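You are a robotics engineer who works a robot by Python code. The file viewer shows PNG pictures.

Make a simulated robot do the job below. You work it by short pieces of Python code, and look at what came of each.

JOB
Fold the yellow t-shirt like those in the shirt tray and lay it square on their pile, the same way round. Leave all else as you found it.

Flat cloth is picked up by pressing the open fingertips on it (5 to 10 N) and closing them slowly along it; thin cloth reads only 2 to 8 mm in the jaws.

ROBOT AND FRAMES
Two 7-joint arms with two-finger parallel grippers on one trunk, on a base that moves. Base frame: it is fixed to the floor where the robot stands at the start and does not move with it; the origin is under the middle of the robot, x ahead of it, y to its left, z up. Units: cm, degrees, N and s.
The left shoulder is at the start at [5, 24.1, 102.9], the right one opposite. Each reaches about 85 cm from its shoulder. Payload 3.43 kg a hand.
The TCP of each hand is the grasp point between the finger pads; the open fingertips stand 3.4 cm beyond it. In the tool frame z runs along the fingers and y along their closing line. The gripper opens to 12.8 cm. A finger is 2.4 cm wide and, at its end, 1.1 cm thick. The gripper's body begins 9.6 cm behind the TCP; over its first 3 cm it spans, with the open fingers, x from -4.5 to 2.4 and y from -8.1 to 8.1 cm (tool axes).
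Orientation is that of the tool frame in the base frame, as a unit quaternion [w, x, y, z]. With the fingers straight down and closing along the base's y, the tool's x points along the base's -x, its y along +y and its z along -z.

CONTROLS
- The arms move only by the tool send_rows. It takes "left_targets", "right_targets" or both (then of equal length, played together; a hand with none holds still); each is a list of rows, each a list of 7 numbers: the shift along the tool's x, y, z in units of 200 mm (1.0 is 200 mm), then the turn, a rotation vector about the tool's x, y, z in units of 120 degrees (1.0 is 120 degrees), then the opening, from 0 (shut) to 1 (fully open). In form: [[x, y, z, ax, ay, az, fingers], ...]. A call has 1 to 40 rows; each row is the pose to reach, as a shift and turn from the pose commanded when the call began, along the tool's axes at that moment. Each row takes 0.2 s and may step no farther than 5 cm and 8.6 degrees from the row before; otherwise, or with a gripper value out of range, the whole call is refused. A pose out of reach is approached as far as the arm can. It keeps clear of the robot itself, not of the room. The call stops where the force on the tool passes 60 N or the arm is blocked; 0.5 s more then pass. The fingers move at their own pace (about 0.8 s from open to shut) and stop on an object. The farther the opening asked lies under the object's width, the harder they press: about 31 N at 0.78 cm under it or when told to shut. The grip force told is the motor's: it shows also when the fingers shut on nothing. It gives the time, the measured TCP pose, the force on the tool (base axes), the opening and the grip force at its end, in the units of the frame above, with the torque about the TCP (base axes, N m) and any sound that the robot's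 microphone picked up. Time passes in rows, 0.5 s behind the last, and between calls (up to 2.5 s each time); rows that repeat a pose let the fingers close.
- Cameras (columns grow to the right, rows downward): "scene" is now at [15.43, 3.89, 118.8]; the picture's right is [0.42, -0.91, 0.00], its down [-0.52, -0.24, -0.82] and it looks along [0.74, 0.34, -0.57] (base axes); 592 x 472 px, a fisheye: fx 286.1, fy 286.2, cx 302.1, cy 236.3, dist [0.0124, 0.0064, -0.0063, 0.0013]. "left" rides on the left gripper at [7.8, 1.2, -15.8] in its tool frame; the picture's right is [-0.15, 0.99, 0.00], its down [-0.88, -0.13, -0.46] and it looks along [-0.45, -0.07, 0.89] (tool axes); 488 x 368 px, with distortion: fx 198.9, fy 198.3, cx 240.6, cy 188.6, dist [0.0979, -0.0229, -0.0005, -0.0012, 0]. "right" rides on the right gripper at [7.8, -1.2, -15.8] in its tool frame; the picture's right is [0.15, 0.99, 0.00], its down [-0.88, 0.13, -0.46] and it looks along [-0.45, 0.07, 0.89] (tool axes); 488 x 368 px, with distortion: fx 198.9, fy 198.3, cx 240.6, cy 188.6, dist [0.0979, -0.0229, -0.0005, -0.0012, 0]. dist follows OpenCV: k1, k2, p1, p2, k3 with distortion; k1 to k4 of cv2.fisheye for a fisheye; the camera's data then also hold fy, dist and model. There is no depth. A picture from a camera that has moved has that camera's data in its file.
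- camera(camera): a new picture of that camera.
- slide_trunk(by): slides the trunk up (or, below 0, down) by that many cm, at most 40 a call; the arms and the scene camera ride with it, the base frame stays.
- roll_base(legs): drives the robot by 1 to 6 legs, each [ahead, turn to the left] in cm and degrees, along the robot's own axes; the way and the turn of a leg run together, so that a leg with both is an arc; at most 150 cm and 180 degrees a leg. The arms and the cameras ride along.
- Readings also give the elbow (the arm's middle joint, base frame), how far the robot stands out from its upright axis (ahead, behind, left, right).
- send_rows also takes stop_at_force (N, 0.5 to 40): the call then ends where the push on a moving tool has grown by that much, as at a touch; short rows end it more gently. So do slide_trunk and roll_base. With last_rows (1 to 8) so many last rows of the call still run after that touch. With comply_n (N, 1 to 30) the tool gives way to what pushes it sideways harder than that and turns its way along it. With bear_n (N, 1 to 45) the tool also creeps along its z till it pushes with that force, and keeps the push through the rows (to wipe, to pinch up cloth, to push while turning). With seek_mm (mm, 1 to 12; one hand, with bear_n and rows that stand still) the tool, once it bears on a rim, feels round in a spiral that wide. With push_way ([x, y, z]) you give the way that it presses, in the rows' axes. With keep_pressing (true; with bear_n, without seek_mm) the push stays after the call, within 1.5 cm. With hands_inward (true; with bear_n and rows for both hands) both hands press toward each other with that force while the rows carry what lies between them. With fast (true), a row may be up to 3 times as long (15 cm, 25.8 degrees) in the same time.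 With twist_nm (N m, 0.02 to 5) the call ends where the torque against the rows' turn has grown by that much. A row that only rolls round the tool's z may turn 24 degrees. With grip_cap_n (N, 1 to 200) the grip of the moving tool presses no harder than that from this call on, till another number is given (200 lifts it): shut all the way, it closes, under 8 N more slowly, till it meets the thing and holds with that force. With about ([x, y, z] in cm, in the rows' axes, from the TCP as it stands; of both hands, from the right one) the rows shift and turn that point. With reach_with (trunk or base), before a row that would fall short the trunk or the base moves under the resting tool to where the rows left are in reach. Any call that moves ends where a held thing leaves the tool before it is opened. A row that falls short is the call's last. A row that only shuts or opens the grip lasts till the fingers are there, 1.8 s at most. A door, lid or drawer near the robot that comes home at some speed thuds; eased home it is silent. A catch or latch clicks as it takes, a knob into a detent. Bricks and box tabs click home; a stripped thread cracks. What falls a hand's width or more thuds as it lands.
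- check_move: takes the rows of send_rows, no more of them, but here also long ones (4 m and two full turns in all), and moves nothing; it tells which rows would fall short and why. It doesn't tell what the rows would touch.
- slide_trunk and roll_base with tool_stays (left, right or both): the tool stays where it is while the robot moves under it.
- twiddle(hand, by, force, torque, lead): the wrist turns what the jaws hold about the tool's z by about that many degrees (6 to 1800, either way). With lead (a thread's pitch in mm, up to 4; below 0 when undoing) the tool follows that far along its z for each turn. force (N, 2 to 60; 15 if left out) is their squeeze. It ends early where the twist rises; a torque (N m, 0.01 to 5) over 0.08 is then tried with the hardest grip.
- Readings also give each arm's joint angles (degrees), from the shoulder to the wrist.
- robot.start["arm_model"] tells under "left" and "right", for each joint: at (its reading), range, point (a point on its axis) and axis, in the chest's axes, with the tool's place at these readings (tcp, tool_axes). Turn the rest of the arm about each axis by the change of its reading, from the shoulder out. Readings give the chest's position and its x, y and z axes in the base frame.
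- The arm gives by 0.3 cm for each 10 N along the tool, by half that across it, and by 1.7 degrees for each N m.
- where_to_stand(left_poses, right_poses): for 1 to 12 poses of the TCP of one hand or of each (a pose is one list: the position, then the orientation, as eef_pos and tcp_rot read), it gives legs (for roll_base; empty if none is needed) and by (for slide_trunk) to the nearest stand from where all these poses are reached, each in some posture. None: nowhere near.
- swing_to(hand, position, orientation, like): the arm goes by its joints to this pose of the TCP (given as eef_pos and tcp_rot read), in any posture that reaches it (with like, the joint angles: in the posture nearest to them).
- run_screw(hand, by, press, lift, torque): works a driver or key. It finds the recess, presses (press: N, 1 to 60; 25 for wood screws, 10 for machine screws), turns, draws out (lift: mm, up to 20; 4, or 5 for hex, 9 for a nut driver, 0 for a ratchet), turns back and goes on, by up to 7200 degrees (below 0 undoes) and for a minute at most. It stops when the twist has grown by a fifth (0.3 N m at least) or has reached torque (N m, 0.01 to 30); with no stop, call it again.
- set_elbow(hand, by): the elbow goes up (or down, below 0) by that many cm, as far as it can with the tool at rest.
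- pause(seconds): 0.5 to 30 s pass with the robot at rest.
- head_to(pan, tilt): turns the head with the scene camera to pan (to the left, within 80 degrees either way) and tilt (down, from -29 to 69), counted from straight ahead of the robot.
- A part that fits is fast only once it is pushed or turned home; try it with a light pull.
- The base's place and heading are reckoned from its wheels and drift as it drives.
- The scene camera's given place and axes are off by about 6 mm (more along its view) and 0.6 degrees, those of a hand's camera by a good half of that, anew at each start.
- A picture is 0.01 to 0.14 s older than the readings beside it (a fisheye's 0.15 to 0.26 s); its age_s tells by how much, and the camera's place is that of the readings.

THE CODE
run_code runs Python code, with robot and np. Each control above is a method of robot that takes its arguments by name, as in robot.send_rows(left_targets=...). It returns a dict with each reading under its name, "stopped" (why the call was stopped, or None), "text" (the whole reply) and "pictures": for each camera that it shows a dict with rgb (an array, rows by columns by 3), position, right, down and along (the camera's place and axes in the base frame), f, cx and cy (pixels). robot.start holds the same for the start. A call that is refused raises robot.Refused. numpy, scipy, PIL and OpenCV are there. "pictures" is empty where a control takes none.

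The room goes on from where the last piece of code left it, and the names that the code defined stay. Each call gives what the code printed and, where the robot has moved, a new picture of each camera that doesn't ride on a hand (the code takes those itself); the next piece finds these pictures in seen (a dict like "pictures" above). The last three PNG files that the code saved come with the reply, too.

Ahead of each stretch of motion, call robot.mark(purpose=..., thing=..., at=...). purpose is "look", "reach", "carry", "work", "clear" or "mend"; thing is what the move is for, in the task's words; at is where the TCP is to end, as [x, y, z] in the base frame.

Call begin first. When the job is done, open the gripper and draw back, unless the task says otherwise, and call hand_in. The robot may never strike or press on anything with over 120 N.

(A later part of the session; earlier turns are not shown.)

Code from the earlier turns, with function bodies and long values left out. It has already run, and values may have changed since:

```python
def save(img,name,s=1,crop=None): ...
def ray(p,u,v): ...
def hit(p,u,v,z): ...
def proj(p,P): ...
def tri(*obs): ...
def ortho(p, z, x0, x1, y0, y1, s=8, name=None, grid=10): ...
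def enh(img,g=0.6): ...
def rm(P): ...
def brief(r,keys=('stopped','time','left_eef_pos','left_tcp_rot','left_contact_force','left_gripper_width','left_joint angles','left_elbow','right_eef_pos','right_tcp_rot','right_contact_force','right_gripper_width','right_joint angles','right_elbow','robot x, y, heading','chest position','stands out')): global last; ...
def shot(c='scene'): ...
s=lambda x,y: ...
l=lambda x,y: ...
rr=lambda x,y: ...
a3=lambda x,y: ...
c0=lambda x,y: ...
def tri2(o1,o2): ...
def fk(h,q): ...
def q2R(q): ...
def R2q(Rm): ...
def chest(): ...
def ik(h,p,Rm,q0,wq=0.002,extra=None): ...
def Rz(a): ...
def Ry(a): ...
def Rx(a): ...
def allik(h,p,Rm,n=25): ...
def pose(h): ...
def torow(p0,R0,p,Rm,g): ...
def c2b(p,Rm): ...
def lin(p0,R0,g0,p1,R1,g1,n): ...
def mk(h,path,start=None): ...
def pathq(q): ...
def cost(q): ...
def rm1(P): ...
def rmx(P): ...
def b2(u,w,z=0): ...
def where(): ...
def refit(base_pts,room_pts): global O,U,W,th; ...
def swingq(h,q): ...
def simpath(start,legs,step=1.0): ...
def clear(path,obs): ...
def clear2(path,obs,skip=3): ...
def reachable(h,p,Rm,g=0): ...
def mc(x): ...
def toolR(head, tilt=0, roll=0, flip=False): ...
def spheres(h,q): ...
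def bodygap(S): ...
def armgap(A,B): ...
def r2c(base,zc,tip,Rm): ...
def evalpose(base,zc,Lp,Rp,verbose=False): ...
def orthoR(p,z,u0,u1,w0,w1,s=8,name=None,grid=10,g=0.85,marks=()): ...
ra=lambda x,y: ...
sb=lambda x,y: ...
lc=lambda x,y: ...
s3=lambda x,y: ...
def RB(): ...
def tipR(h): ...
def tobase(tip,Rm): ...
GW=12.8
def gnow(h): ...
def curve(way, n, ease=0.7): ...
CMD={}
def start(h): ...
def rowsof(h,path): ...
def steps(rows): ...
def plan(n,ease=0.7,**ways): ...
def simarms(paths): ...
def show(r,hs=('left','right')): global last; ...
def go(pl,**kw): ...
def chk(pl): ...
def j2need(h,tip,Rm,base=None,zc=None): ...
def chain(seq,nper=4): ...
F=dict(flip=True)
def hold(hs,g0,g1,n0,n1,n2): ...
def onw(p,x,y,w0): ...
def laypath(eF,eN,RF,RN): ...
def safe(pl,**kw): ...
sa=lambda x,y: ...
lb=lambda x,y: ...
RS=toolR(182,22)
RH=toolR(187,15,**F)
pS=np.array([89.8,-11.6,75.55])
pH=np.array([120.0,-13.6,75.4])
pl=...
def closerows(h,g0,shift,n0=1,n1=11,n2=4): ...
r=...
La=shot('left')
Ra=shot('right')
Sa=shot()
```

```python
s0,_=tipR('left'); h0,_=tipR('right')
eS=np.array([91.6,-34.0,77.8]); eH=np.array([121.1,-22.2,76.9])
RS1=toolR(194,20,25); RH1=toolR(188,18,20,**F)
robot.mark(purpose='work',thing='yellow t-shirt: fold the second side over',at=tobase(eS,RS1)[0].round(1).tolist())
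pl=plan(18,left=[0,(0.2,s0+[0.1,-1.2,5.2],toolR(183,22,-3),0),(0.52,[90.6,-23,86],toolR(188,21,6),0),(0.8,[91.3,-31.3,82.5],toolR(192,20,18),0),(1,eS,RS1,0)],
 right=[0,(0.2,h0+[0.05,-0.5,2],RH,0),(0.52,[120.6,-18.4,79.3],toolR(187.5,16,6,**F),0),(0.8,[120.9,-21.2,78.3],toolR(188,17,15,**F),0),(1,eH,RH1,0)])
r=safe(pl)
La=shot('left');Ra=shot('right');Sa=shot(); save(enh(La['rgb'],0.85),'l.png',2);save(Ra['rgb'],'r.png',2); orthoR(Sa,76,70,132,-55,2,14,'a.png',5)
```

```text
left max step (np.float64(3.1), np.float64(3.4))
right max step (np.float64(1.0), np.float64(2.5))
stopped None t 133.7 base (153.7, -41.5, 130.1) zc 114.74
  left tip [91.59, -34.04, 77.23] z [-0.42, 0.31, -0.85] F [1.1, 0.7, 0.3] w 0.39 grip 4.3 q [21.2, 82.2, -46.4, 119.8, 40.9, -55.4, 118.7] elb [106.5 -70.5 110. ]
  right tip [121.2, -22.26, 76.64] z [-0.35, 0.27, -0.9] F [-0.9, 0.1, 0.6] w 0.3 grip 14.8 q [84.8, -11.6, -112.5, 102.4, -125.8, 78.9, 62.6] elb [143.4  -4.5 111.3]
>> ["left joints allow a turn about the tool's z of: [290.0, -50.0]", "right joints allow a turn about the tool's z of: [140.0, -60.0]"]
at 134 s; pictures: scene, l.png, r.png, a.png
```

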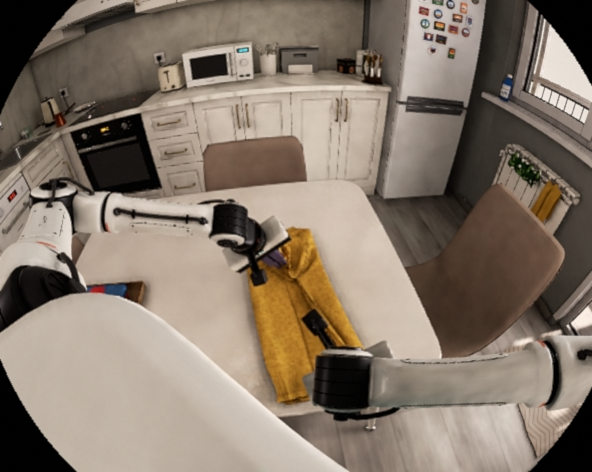

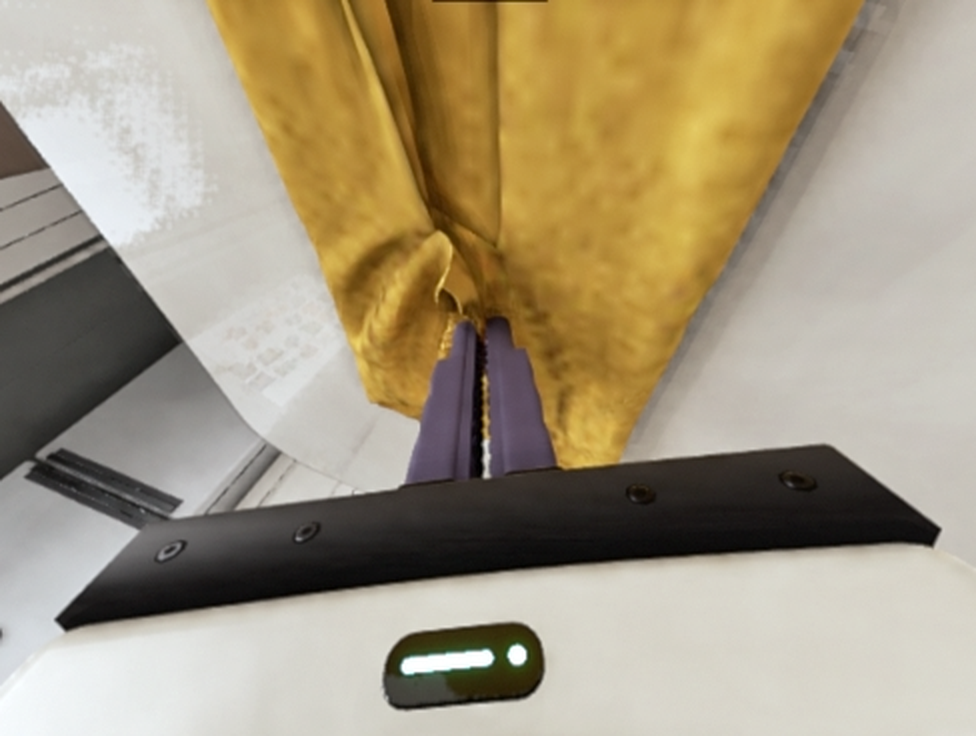

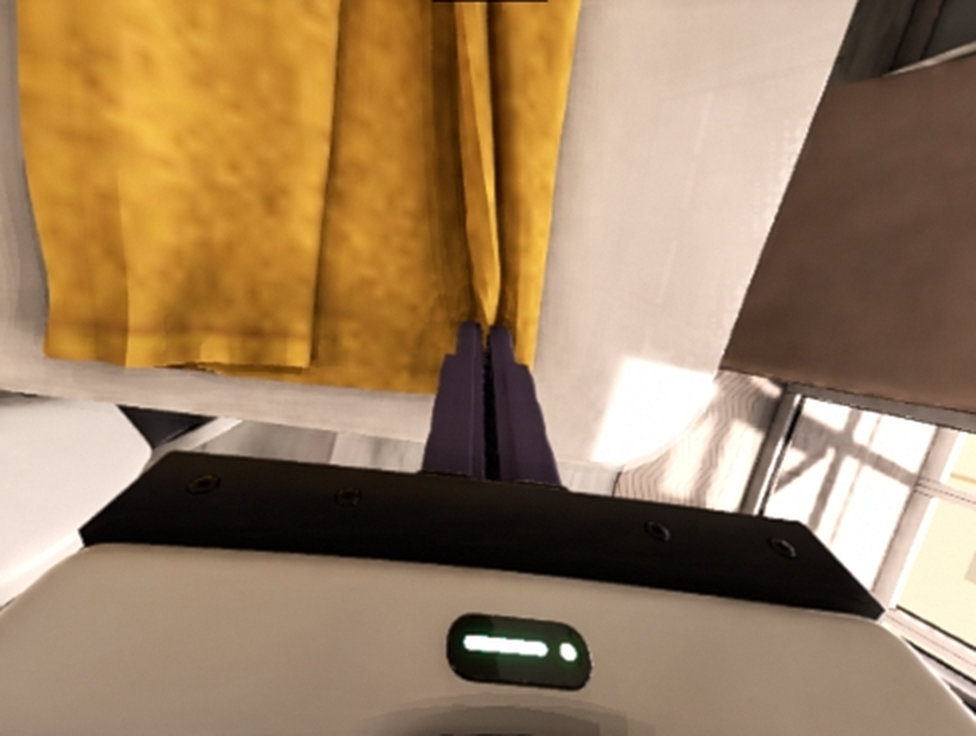

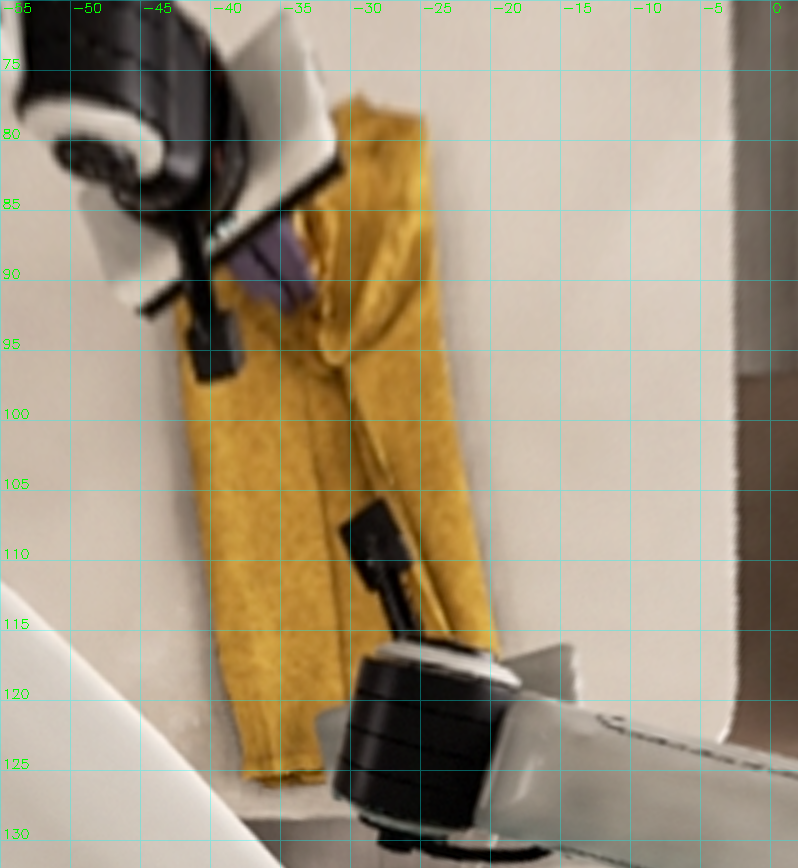

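```python
CMD.clear(); s1,_=tipR('left'); h1,_=tipR('right'); nL=np.array([0.14,-0.99,0])
robot.mark(purpose='clear',thing='yellow t-shirt: let go of the second fold',at=b2(92,-40,86))
RH2=toolR(188,22,8,**F)
pl=plan(14,ease=0.2,left=[0,(0.25,s1+0.6*nL+[0,0,0.2],RS1,2.2),(0.6,s1+4.5*nL+[0,0,0.3],RS1,3.2),(0.75,s1+5.6*nL+[0,0,1.6],RS1,3.4),(1,s1+7*nL+[1,0,7],RS1,4)],
  right=[0,(0.25,h1+0.7*nL+[0,0,0.25],toolR(188,19,18,**F),2.0),(0.6,h1+4.6*nL+[0,0,0.3],toolR(188,21,12,**F),2.6),(0.75,h1+5.3*nL+[0,0,1.6],RH2,2.8),(1,h1+4.5*nL+[0,0,7],toolR(188,18,0,**F),4)])
r=safe(pl)
La=shot('left');Ra=shot('right');Sa=shot(); save(enh(La['rgb'],0.85),'l.png',2);save(Ra['rgb'],'r.png',2); orthoR(Sa,76,70,132,-55,2,14,'a.png',5)
```

```text
left max step (np.float64(1.8), np.float64(0.1))
right max step (np.float64(1.8), np.float64(2.7))
stopped None t 137.5 base (153.7, -41.5, 130.1) zc 114.65
  left tip [93.35, -40.93, 84.36] z [-0.43, 0.3, -0.85] F [0.1, -0.4, -1.0] w 4.3 grip 0.0 q [19.5, 109.3, -48.0, 132.8, 49.2, -41.5, 125.6] elb [110.1 -73.5 123.6]
  right tip [121.81, -26.73, 83.78] z [-0.31, -0.04, -0.95] F [0.2, -0.5, 0.7] w 4.02 grip 0.1 q [87.5, -2.1, -97.9, 108.1, -110.0, 72.9, 56.0] elb [146.3  -0.7 112.9]
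>> ["left joints allow a turn about the tool's z of: [360.0, -50.0]", "right joints allow a turn about the tool's z of: [150.0, -230.0]"]
at 138 s; pictures: scene, l.png, r.png, a.png
```

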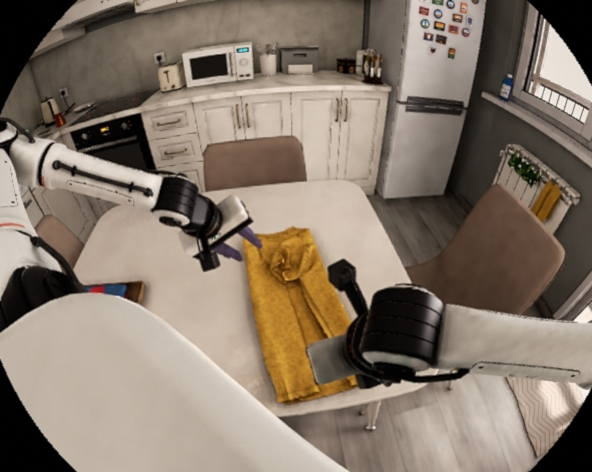

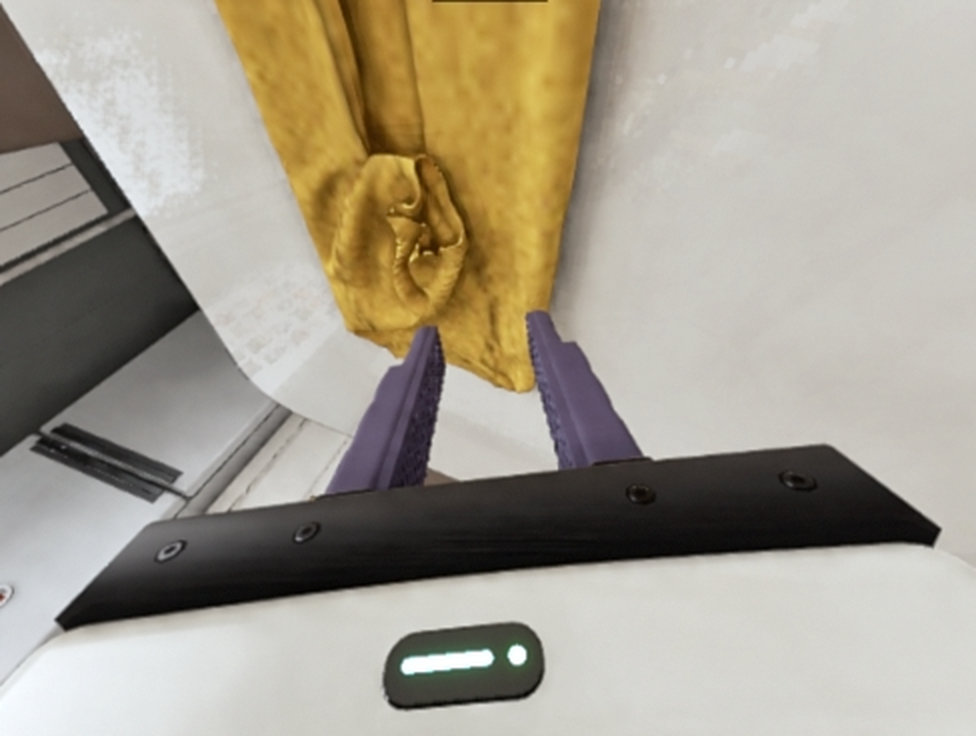

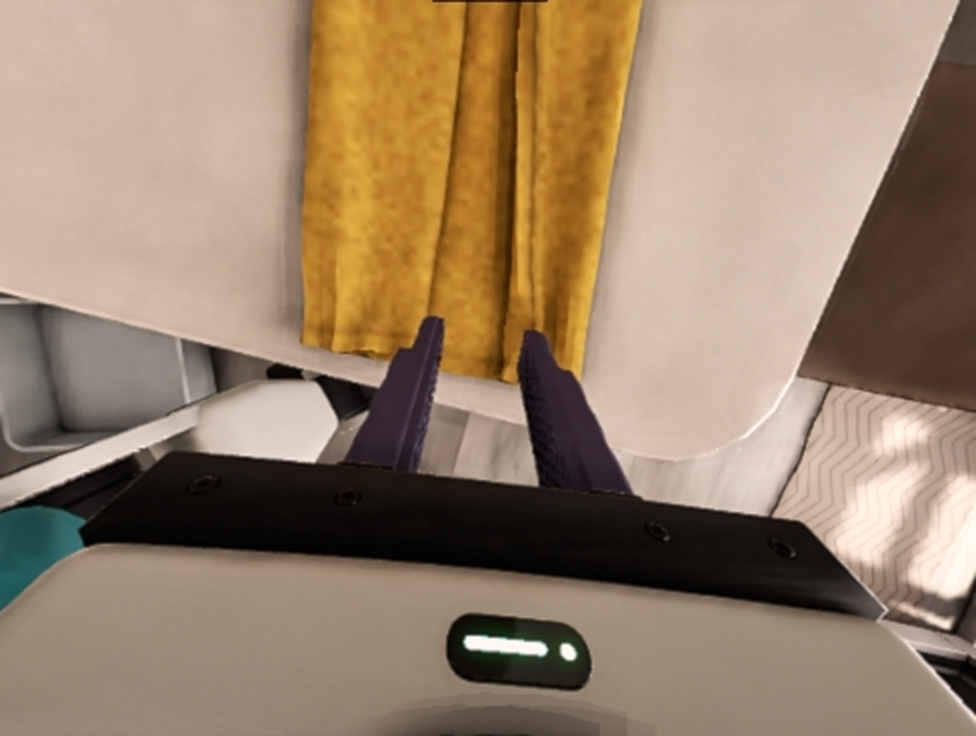

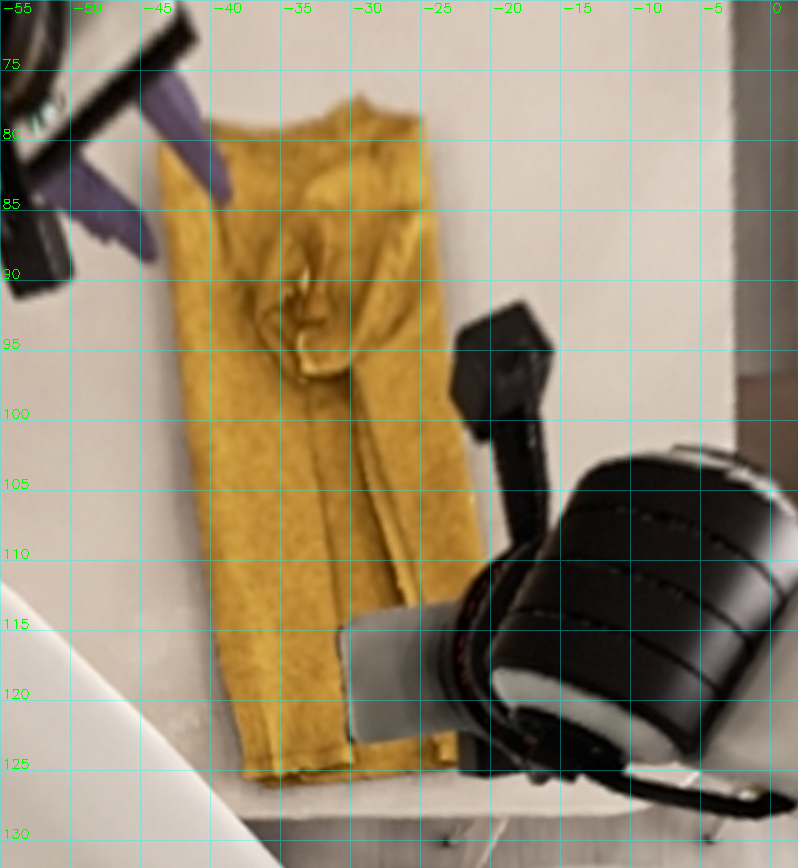

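```python
save(enh(La['rgb'],0.8),'a.png',9,(150,60,260,185)); save(enh(Sa['rgb'],0.8),'b.png',11,(240,220,330,305))
```

```text
at 138 s; pictures: a.png, b.png
```

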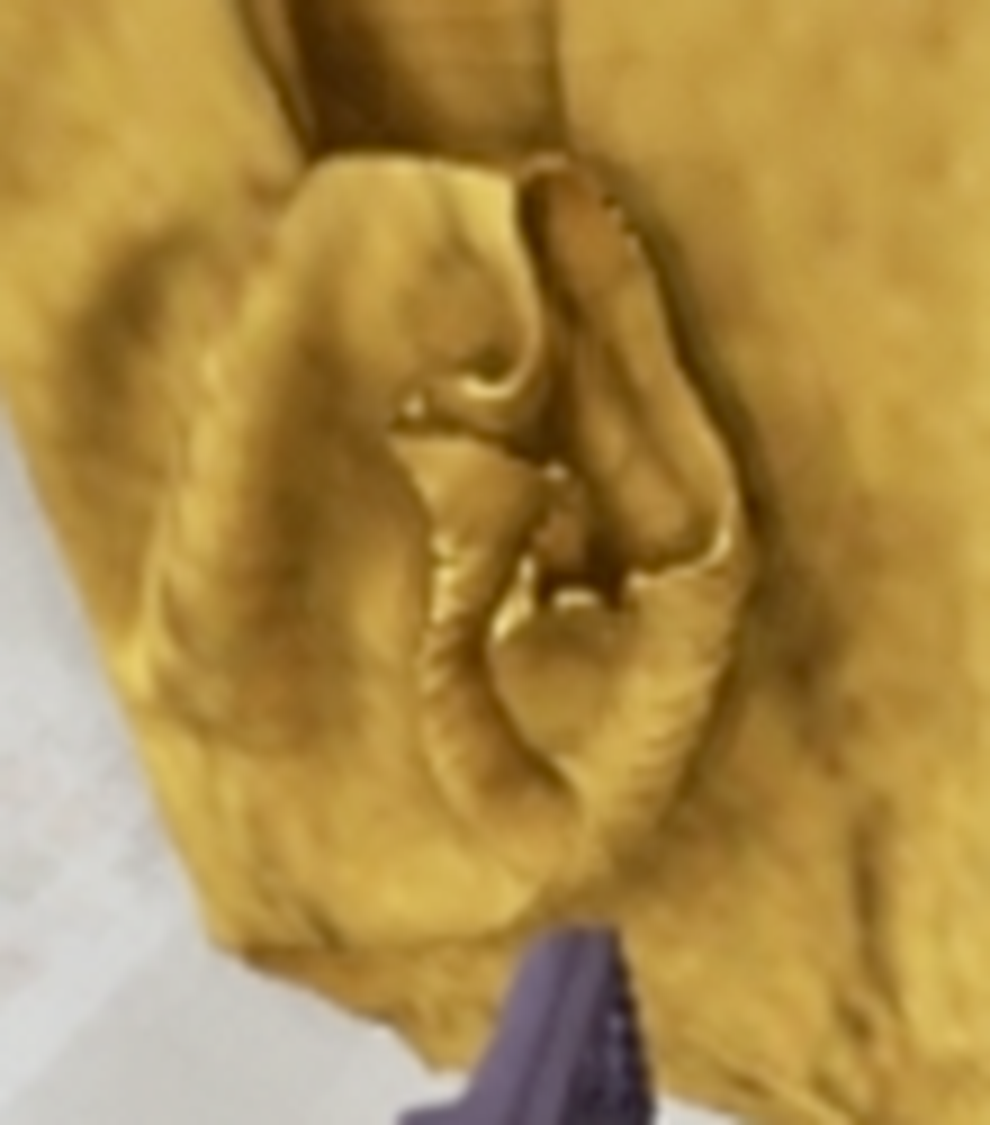

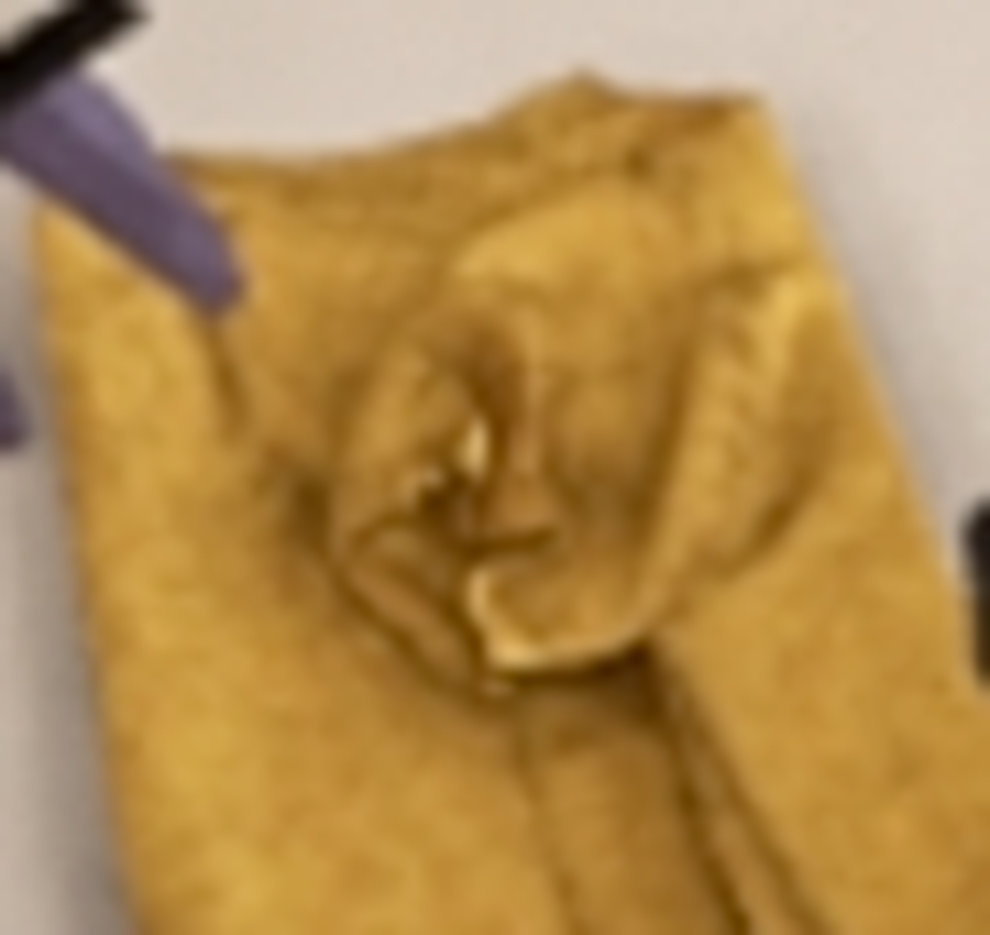

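```python
la=lambda x,y:(La,150+x/9,60+y/9); sb=lambda x,y:(Sa,240+x/11,220+y/11)
for n,o in dict(lipcorner=[la(392,435),sb(555,540)],lowcorner=[la(515,185),sb(497,662)],lowcorner2=[la(550,158),sb(490,685)],leftlip=[la(730,540),sb(345,545)],pit=[la(315,165),sb(650,635)],curl=[la(500,390),sb(475,575)],curl2=[la(500,635),sb(475,430)],rtop=[la(215,940),sb(762,100)],ridge=[la(130,670),sb(825,275)],far=[la(520,915),sb(455,265)]).items():
    X,e=tri(*o);print(n,rm1(X),e)
print([rm1(hit(Ra,x/2,y/2,76.2))[:2].tolist() for x,y in [(313,2),(303,200),(302,342),(641,2),(603,240),(584,372),(510,380),(440,372)]])
```

```text
lipcorner [ 93.9 -31.6  77.1] [0.19, 0.19]
lowcorner [ 97.3 -33.3  76.6] [0.15, 0.15]
lowcorner2 [ 97.4 -33.5  76. ] [0.16, 0.16]
leftlip [ 93.  -36.4  76.1] [0.1, 0.1]
pit [ 96.2 -29.9  75.8] [0.14, 0.14]
curl [ 95.2 -33.5  77.4] [0.04, 0.04]
curl2 [ 91.  -33.2  77.3] [0.09, 0.09]
rtop [ 78.5 -24.6  75.6] [0.11, 0.11]
ridge [ 85.4 -24.1  75.5] [0.25, 0.25]
far [ 84.9 -33.2  77.1] [0.11, 0.11]
[[106.0, -40.9], [116.6, -39.6], [125.5, -37.9], [100.1, -22.5], [113.3, -20.1], [122.2, -18.4], [124.2, -23.4], [125.0, -28.4]]
at 138 s; pictures: none, as the robot has not moved
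```

```python
RT=toolR(180,8,0); pT=np.array([92.6,-32.3,76.4])
robot.mark(purpose='mend',thing='yellow t-shirt: straighten the curled sleeve tip',at=tobase(pT,RT)[0].round(1).tolist())
pl=plan(9,left=[4.3,(1,pT+[0.5,0,4.2],RT,3.2)])
r=safe(pl)
Lb=shot('left'); save(enh(Lb['rgb'],0.8),'a.png',6,(150,60,330,200)); orthoR(Lb,76.8,80,102,-44,-21,40,'b.png',2,marks=[pT])
```

```text
left max step (np.float64(1.5), np.float64(4.8))
stopped None t 139.9 base (153.7, -41.5, 130.1) zc 114.63
  left tip [93.07, -32.47, 80.78] z [-0.14, -0.01, -0.99] F [-0.7, -0.5, 0.2] w 3.25 grip 0.0 q [39.4, 59.2, -36.9, 102.1, 60.2, -99.6, 77.8] elb [104.3 -61.1 102.9]
  right tip [121.82, -26.75, 83.78] z [-0.31, -0.04, -0.95] F [0.0, 0.4, -1.1] w 4.02 grip 0.0 q [87.6, -2.1, -97.9, 108.1, -110.0, 73.0, 56.1] elb [146.3  -0.6 113. ]
>> ["left joints allow a turn about the tool's z of: [250.0, -100.0]"]
at 140 s; pictures: scene, a.png, b.png
```

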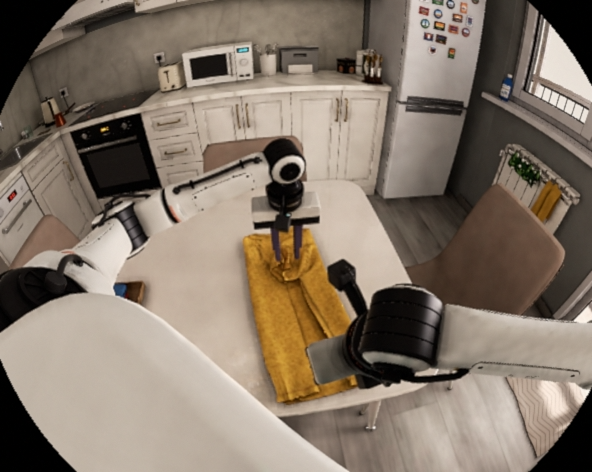

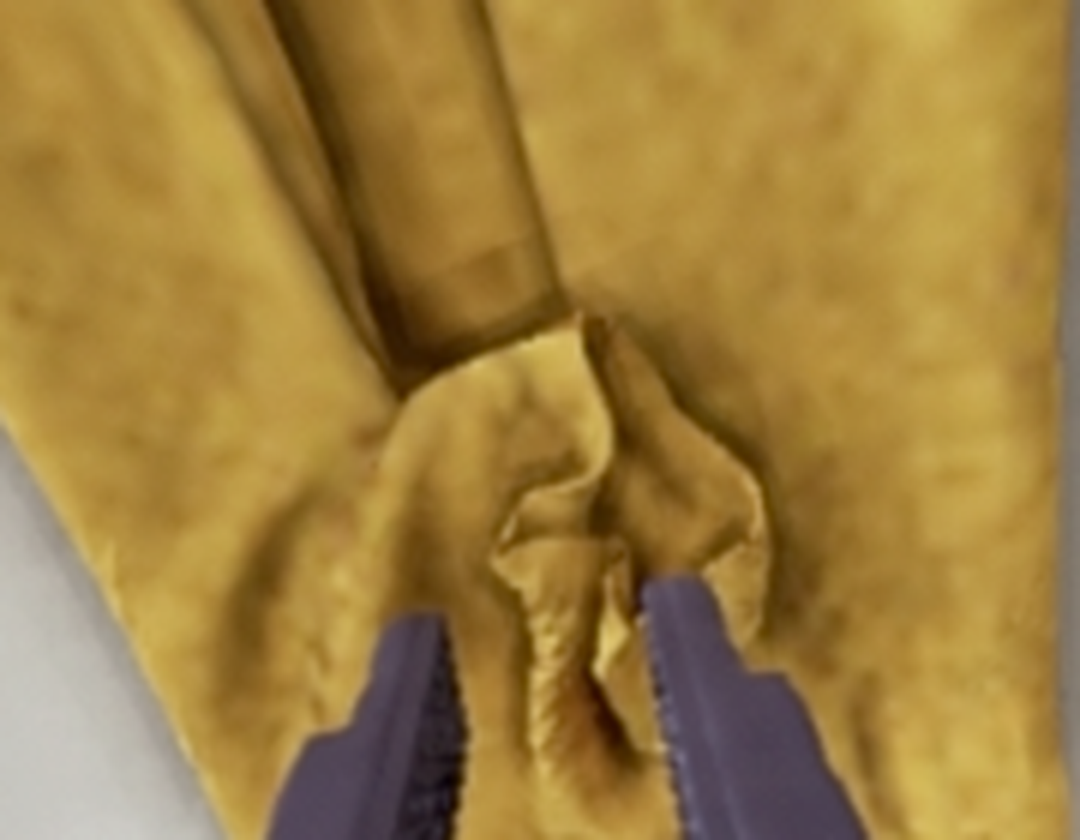

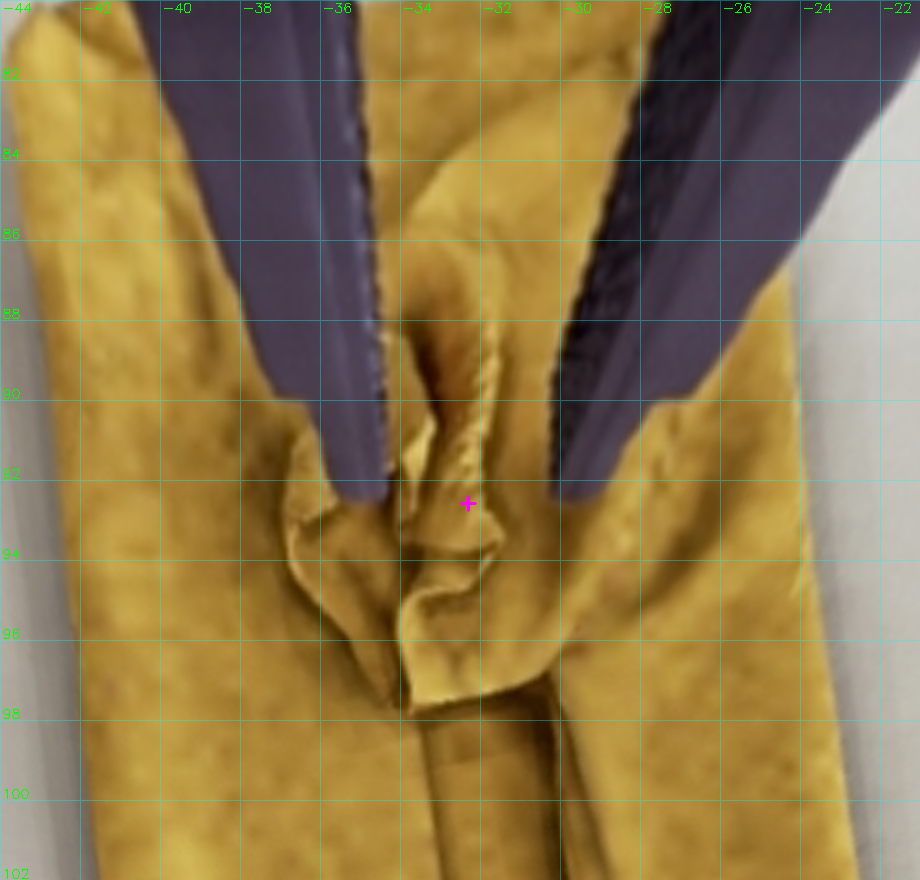

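```python
pT=np.array([91.8,-33.1,76.35])
pl=plan(12,ease=0.0,left=[3.2,(0.2,pT+[0.3,0,1.5],RT,3.5),(0.35,pT,RT,3.5),(0.8,pT,RT,0),(1,pT,RT,0)])
r=safe(pl)
pl=plan(5,left=[0,(1,pT+[-1.8,-2.0,3.0],toolR(176,10,8),0)])
r=safe(pl)
Lb=shot('left');Sb=shot(); save(enh(Lb['rgb'],0.8),'a.png',5,(140,50,350,220)); save(enh(Sb['rgb'],0.8),'b.png',11,(240,220,330,305))
```

```text
left max step (np.float64(1.4), np.float64(0.0))
stopped None t 153.0 base (153.7, -41.5, 130.1) zc 114.63
  left tip [91.72, -33.1, 76.51] z [-0.14, 0.0, -0.99] F [0.2, -0.5, 0.8] w 0.41 grip 9.4 q [35.1, 59.2, -37.6, 97.6, 58.0, -92.5, 74.6] elb [105.2 -61.7 101.4]
  right tip [121.82, -26.74, 83.77] z [-0.31, -0.04, -0.95] F [0.7, 0.6, -0.7] w 4.02 grip 0.1 q [87.5, -2.1, -97.9, 108.1, -110.0, 73.0, 56.1] elb [146.3  -0.6 113. ]
>> ['left_mean force: [-0.01, 0.06, -0.04]', 'right_mean force: [0.05, 0.1, -0.08]', "left joints allow a turn about the tool's z of: [250.0, -120.0]"]
left max step (np.float64(1.1), np.float64(2.4))
stopped None t 154.5 base (153.7, -41.5, 130.1) zc 114.63
  left tip [90.05, -35.18, 79.6] z [-0.16, 0.15, -0.98] F [0.2, 0.3, 0.0] w 0.41 grip 9.4 q [26.7, 71.3, -30.3, 103.4, 66.9, -80.4, 69.3] elb [105.5 -67.1 105.7]
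  right tip [121.81, -26.72, 83.76] z [-0.31, -0.04, -0.95] F [0.2, 0.2, 0.8] w 4.02 grip 0.0 q [87.5, -2.1, -97.9, 108.1, -110.0, 72.9, 56.0] elb [146.3  -0.6 113. ]
>> ["left joints allow a turn about the tool's z of: [240.0, -130.0]"]
at 155 s; pictures: scene, a.png, b.png
```

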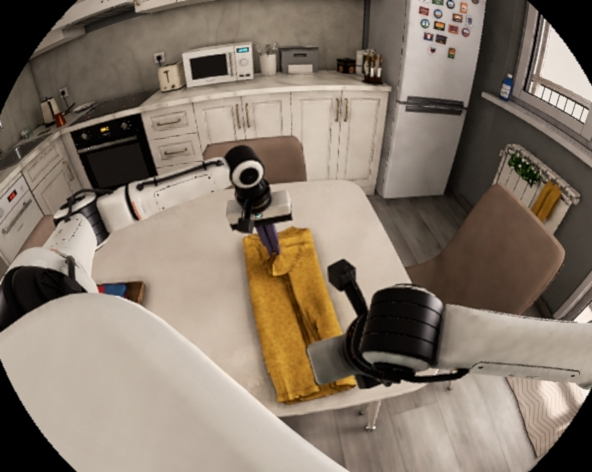

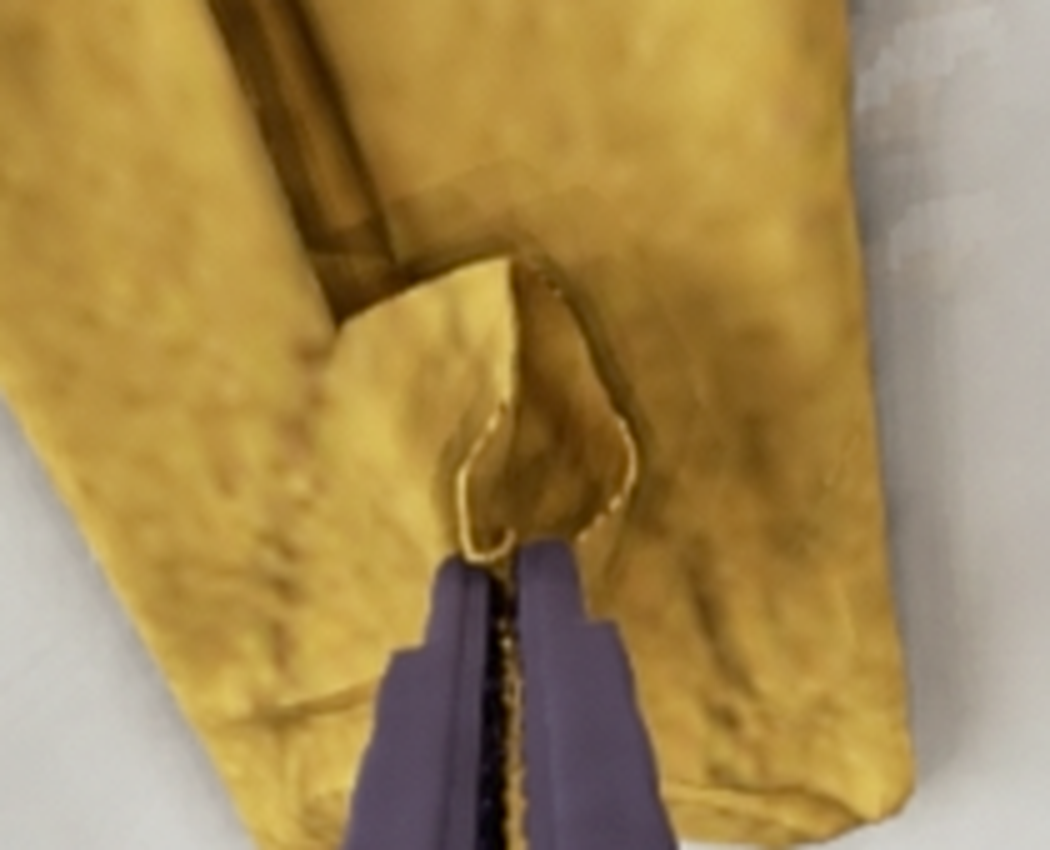

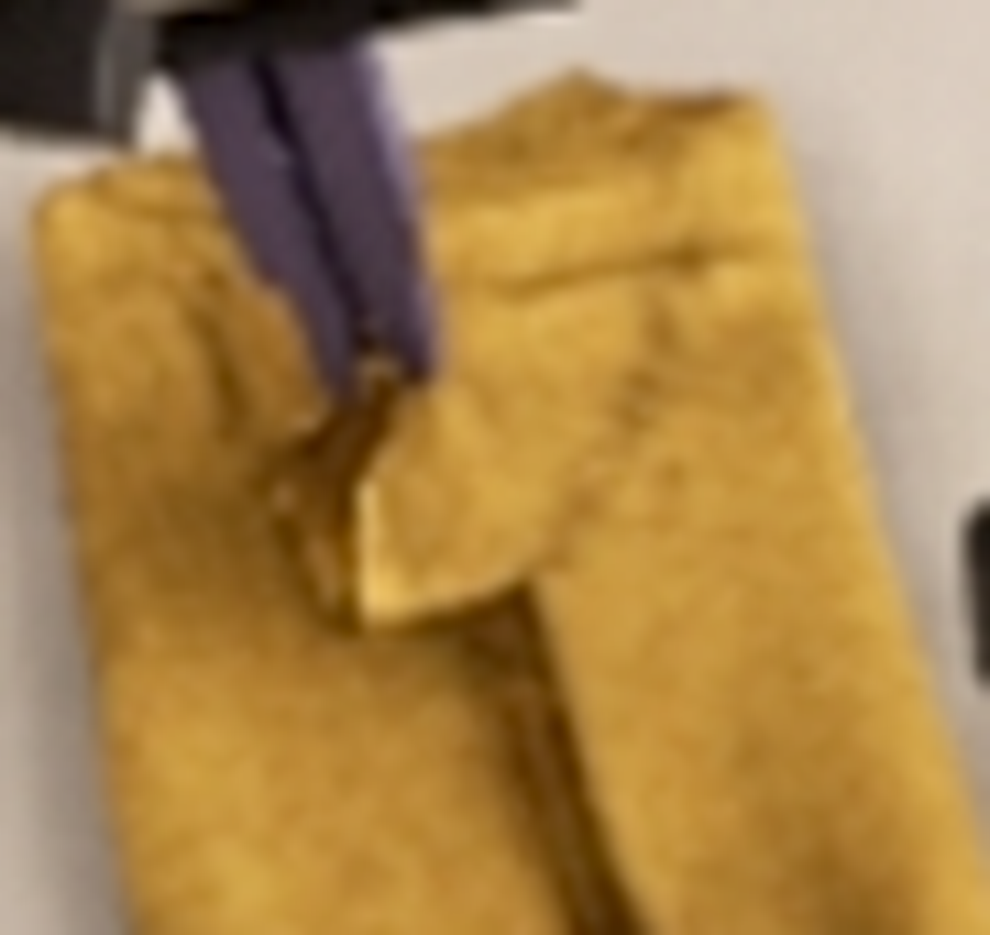

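```python
dL=np.array([-0.35,-0.94,0]); e=np.array([88.7,-36.6,77.0]); RT2=toolR(172,12,32)
pl=plan(16,ease=0.2,left=[0,(0.3,e,RT2,0),(0.45,e+0.7*dL,RT2,2.0),(0.72,e+5*dL+[0,0,-0.1],RT2,2.6),(0.82,e+6*dL+[0,0,1.5],RT2,2.8),(1,e+7*dL+[2,0,7],toolR(172,12,22),4)])
r=safe(pl)
Lb=shot('left');Sb=shot(); save(enh(Lb['rgb'],0.8),'a.png',5,(120,30,330,200)); orthoR(Sb,76,70,132,-55,2,14,'b.png',5)
```

```text
left max step (np.float64(2.2), np.float64(6.8))
stopped None t 158.7 base (153.7, -41.5, 130.1) zc 114.67
  left tip [88.39, -43.05, 84.35] z [-0.15, 0.39, -0.91] F [0.9, -0.2, -0.2] w 4.01 grip 0.1 q [-2.2, 117.7, -35.9, 106.2, 131.1, -26.8, 28.3] elb [109.2 -69.9 128.2]
  right tip [121.8, -26.74, 83.79] z [-0.31, -0.04, -0.95] F [-0.6, 0.2, 0.9] w 4.02 grip 0.1 q [87.5, -2.1, -97.9, 108.1, -110.1, 73.0, 56.1] elb [146.3  -0.5 113.2]
>> ["left joints allow a turn about the tool's z of: [210.0, -170.0]"]
at 159 s; pictures: scene, a.png, b.png
```

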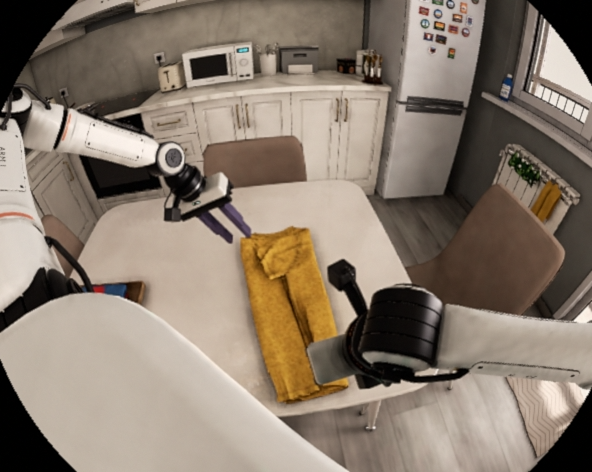

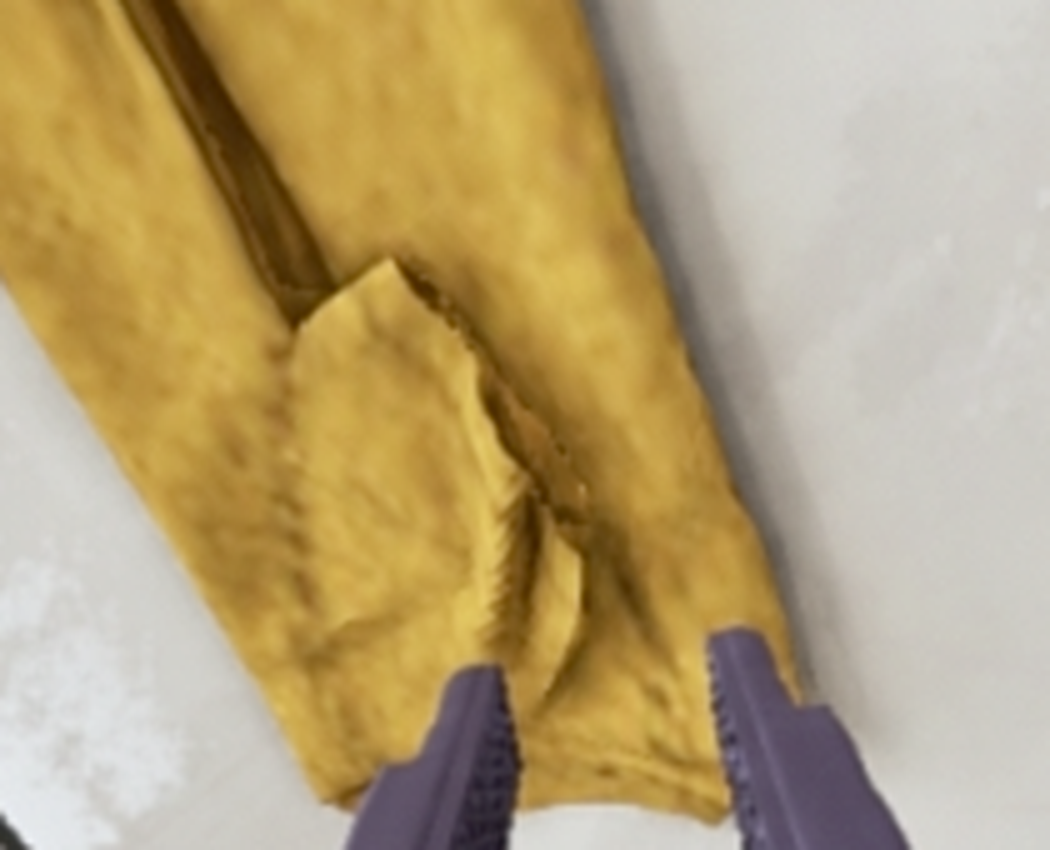

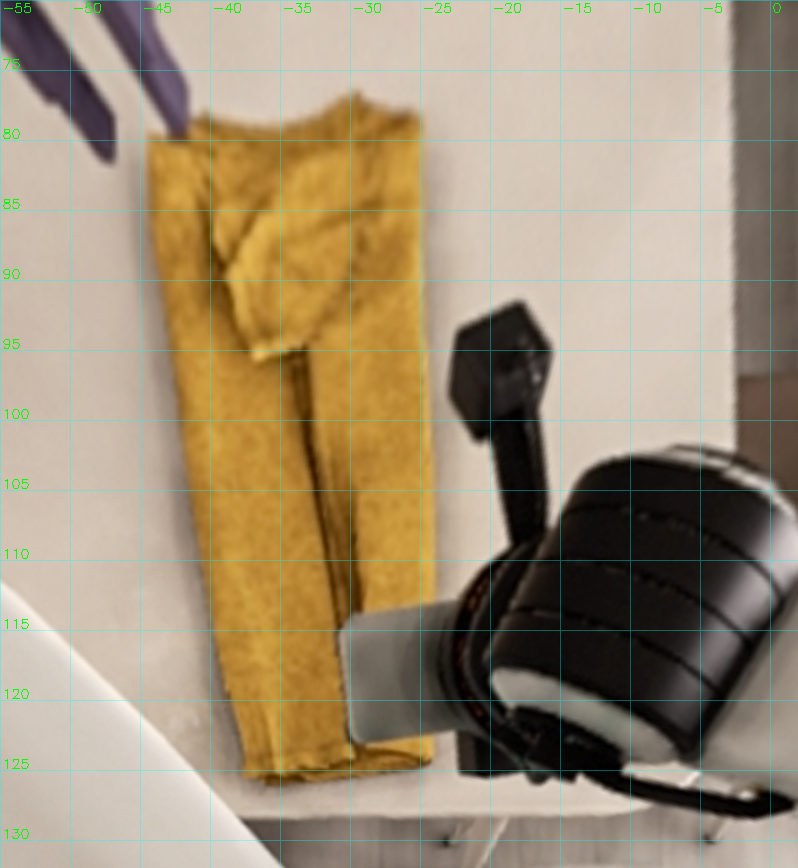

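```python
Rb=shot('right'); save(enh(Rb['rgb'],0.8),'r.png',4,(120,0,360,230)); save(enh(Sb['rgb'],0.7),'a.png',9,(255,320,365,410)); orthoR(Rb,76,98,130,-45,-15,28,'b.png',5)
```

```text
at 159 s; pictures: r.png, a.png, b.png
```

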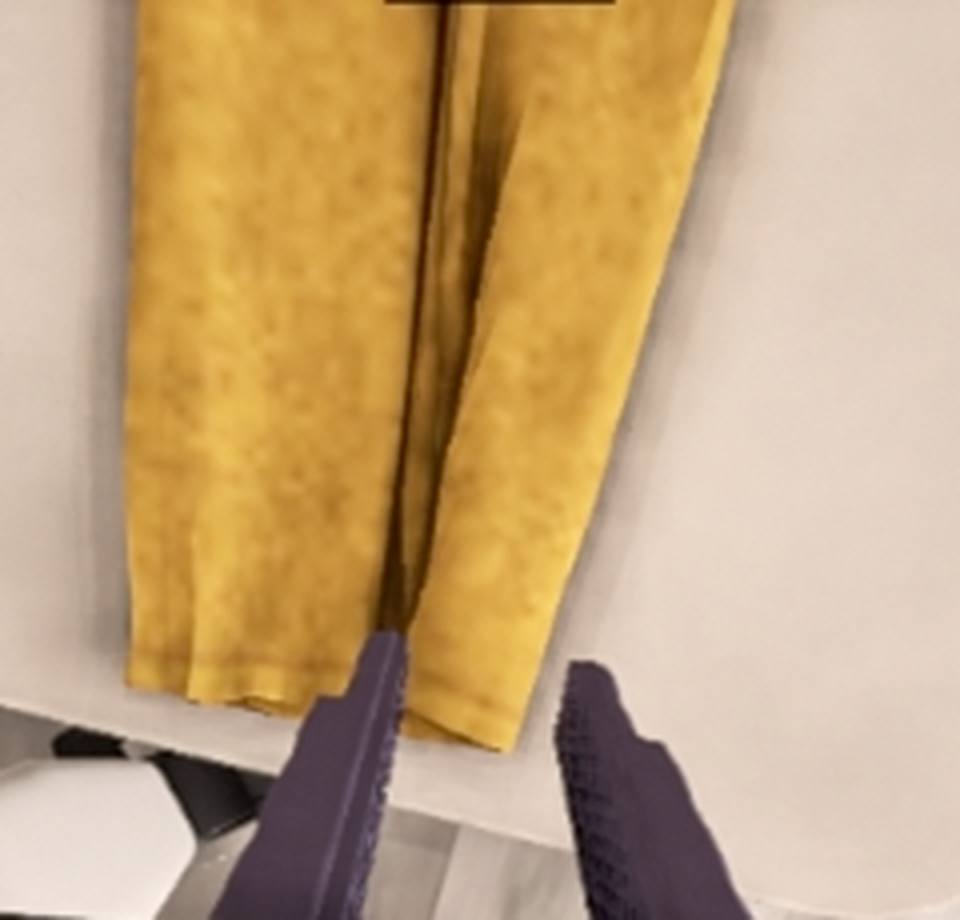

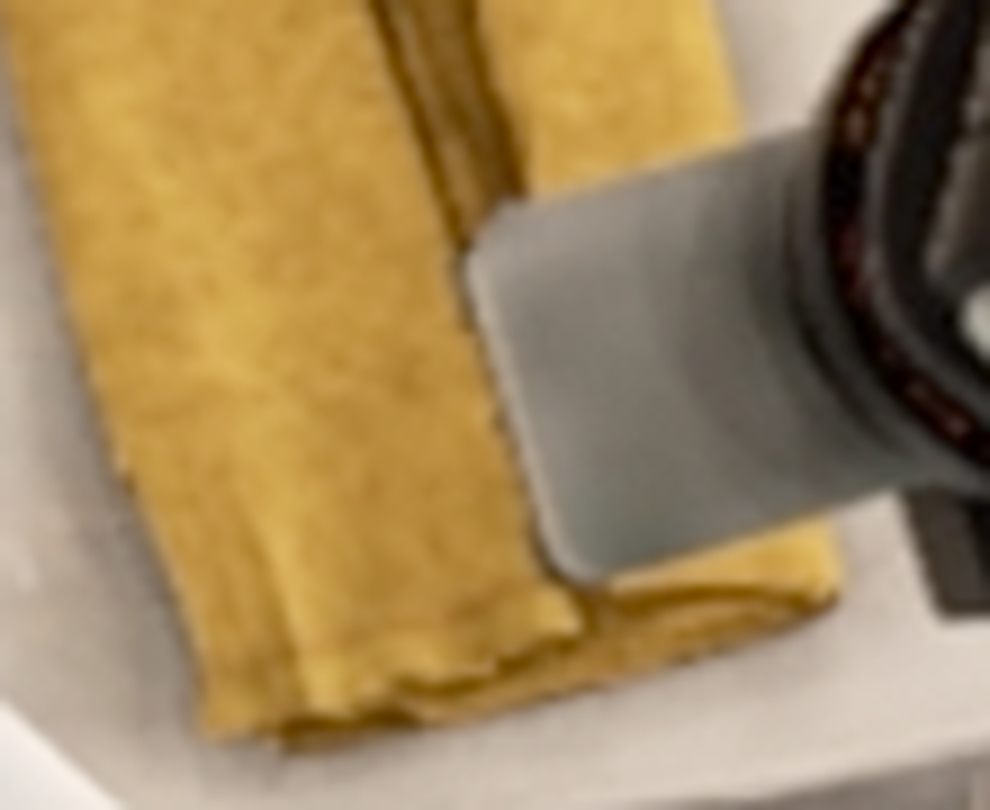

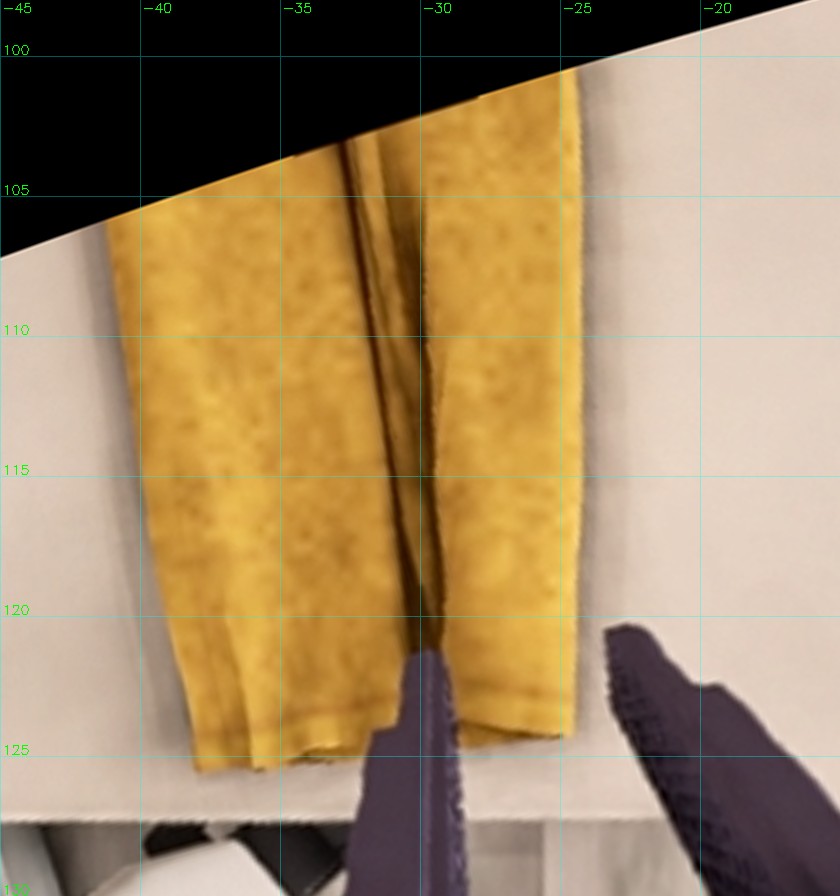

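```python
RU=toolR(184,12,0,**F); pU=np.array([120.0,-28.1,76.0])
robot.mark(purpose='mend',thing='yellow t-shirt: unroll the right flap at the hem',at=tobase(pU,RU)[0].round(1).tolist())
CMD.pop('right',None)
pl=plan(7,right=[4,(0.6,pU+[0.4,0.1,2.5],RU,3.0),(1,pU,RU,3.0)])
r=safe(pl)
Rb=shot('right'); save(enh(Rb['rgb'],0.8),'r.png',5,(150,60,340,230))
```

```text
right max step (np.float64(1.7), np.float64(2.5))
stopped None t 160.3 base (153.7, -41.5, 130.1) zc 114.68
  left tip [88.34, -43.01, 84.36] z [-0.15, 0.39, -0.91] F [1.1, -0.1, -0.6] w 4.01 grip 0.0 q [-2.0, 117.5, -36.0, 106.0, 131.2, -26.9, 28.0] elb [109.2 -69.8 128. ]
  right tip [120.07, -27.98, 75.82] z [-0.21, -0.01, -0.98] F [1.3, 0.7, 2.6] w 3.03 grip 0.0 q [79.7, -10.8, -104.4, 92.1, -110.5, 71.0, 54.4] elb [143.6  -4.2 108.9]
>> ["right joints allow a turn about the tool's z of: [150.0, -230.0]"]
at 160 s; pictures: scene, r.png
```

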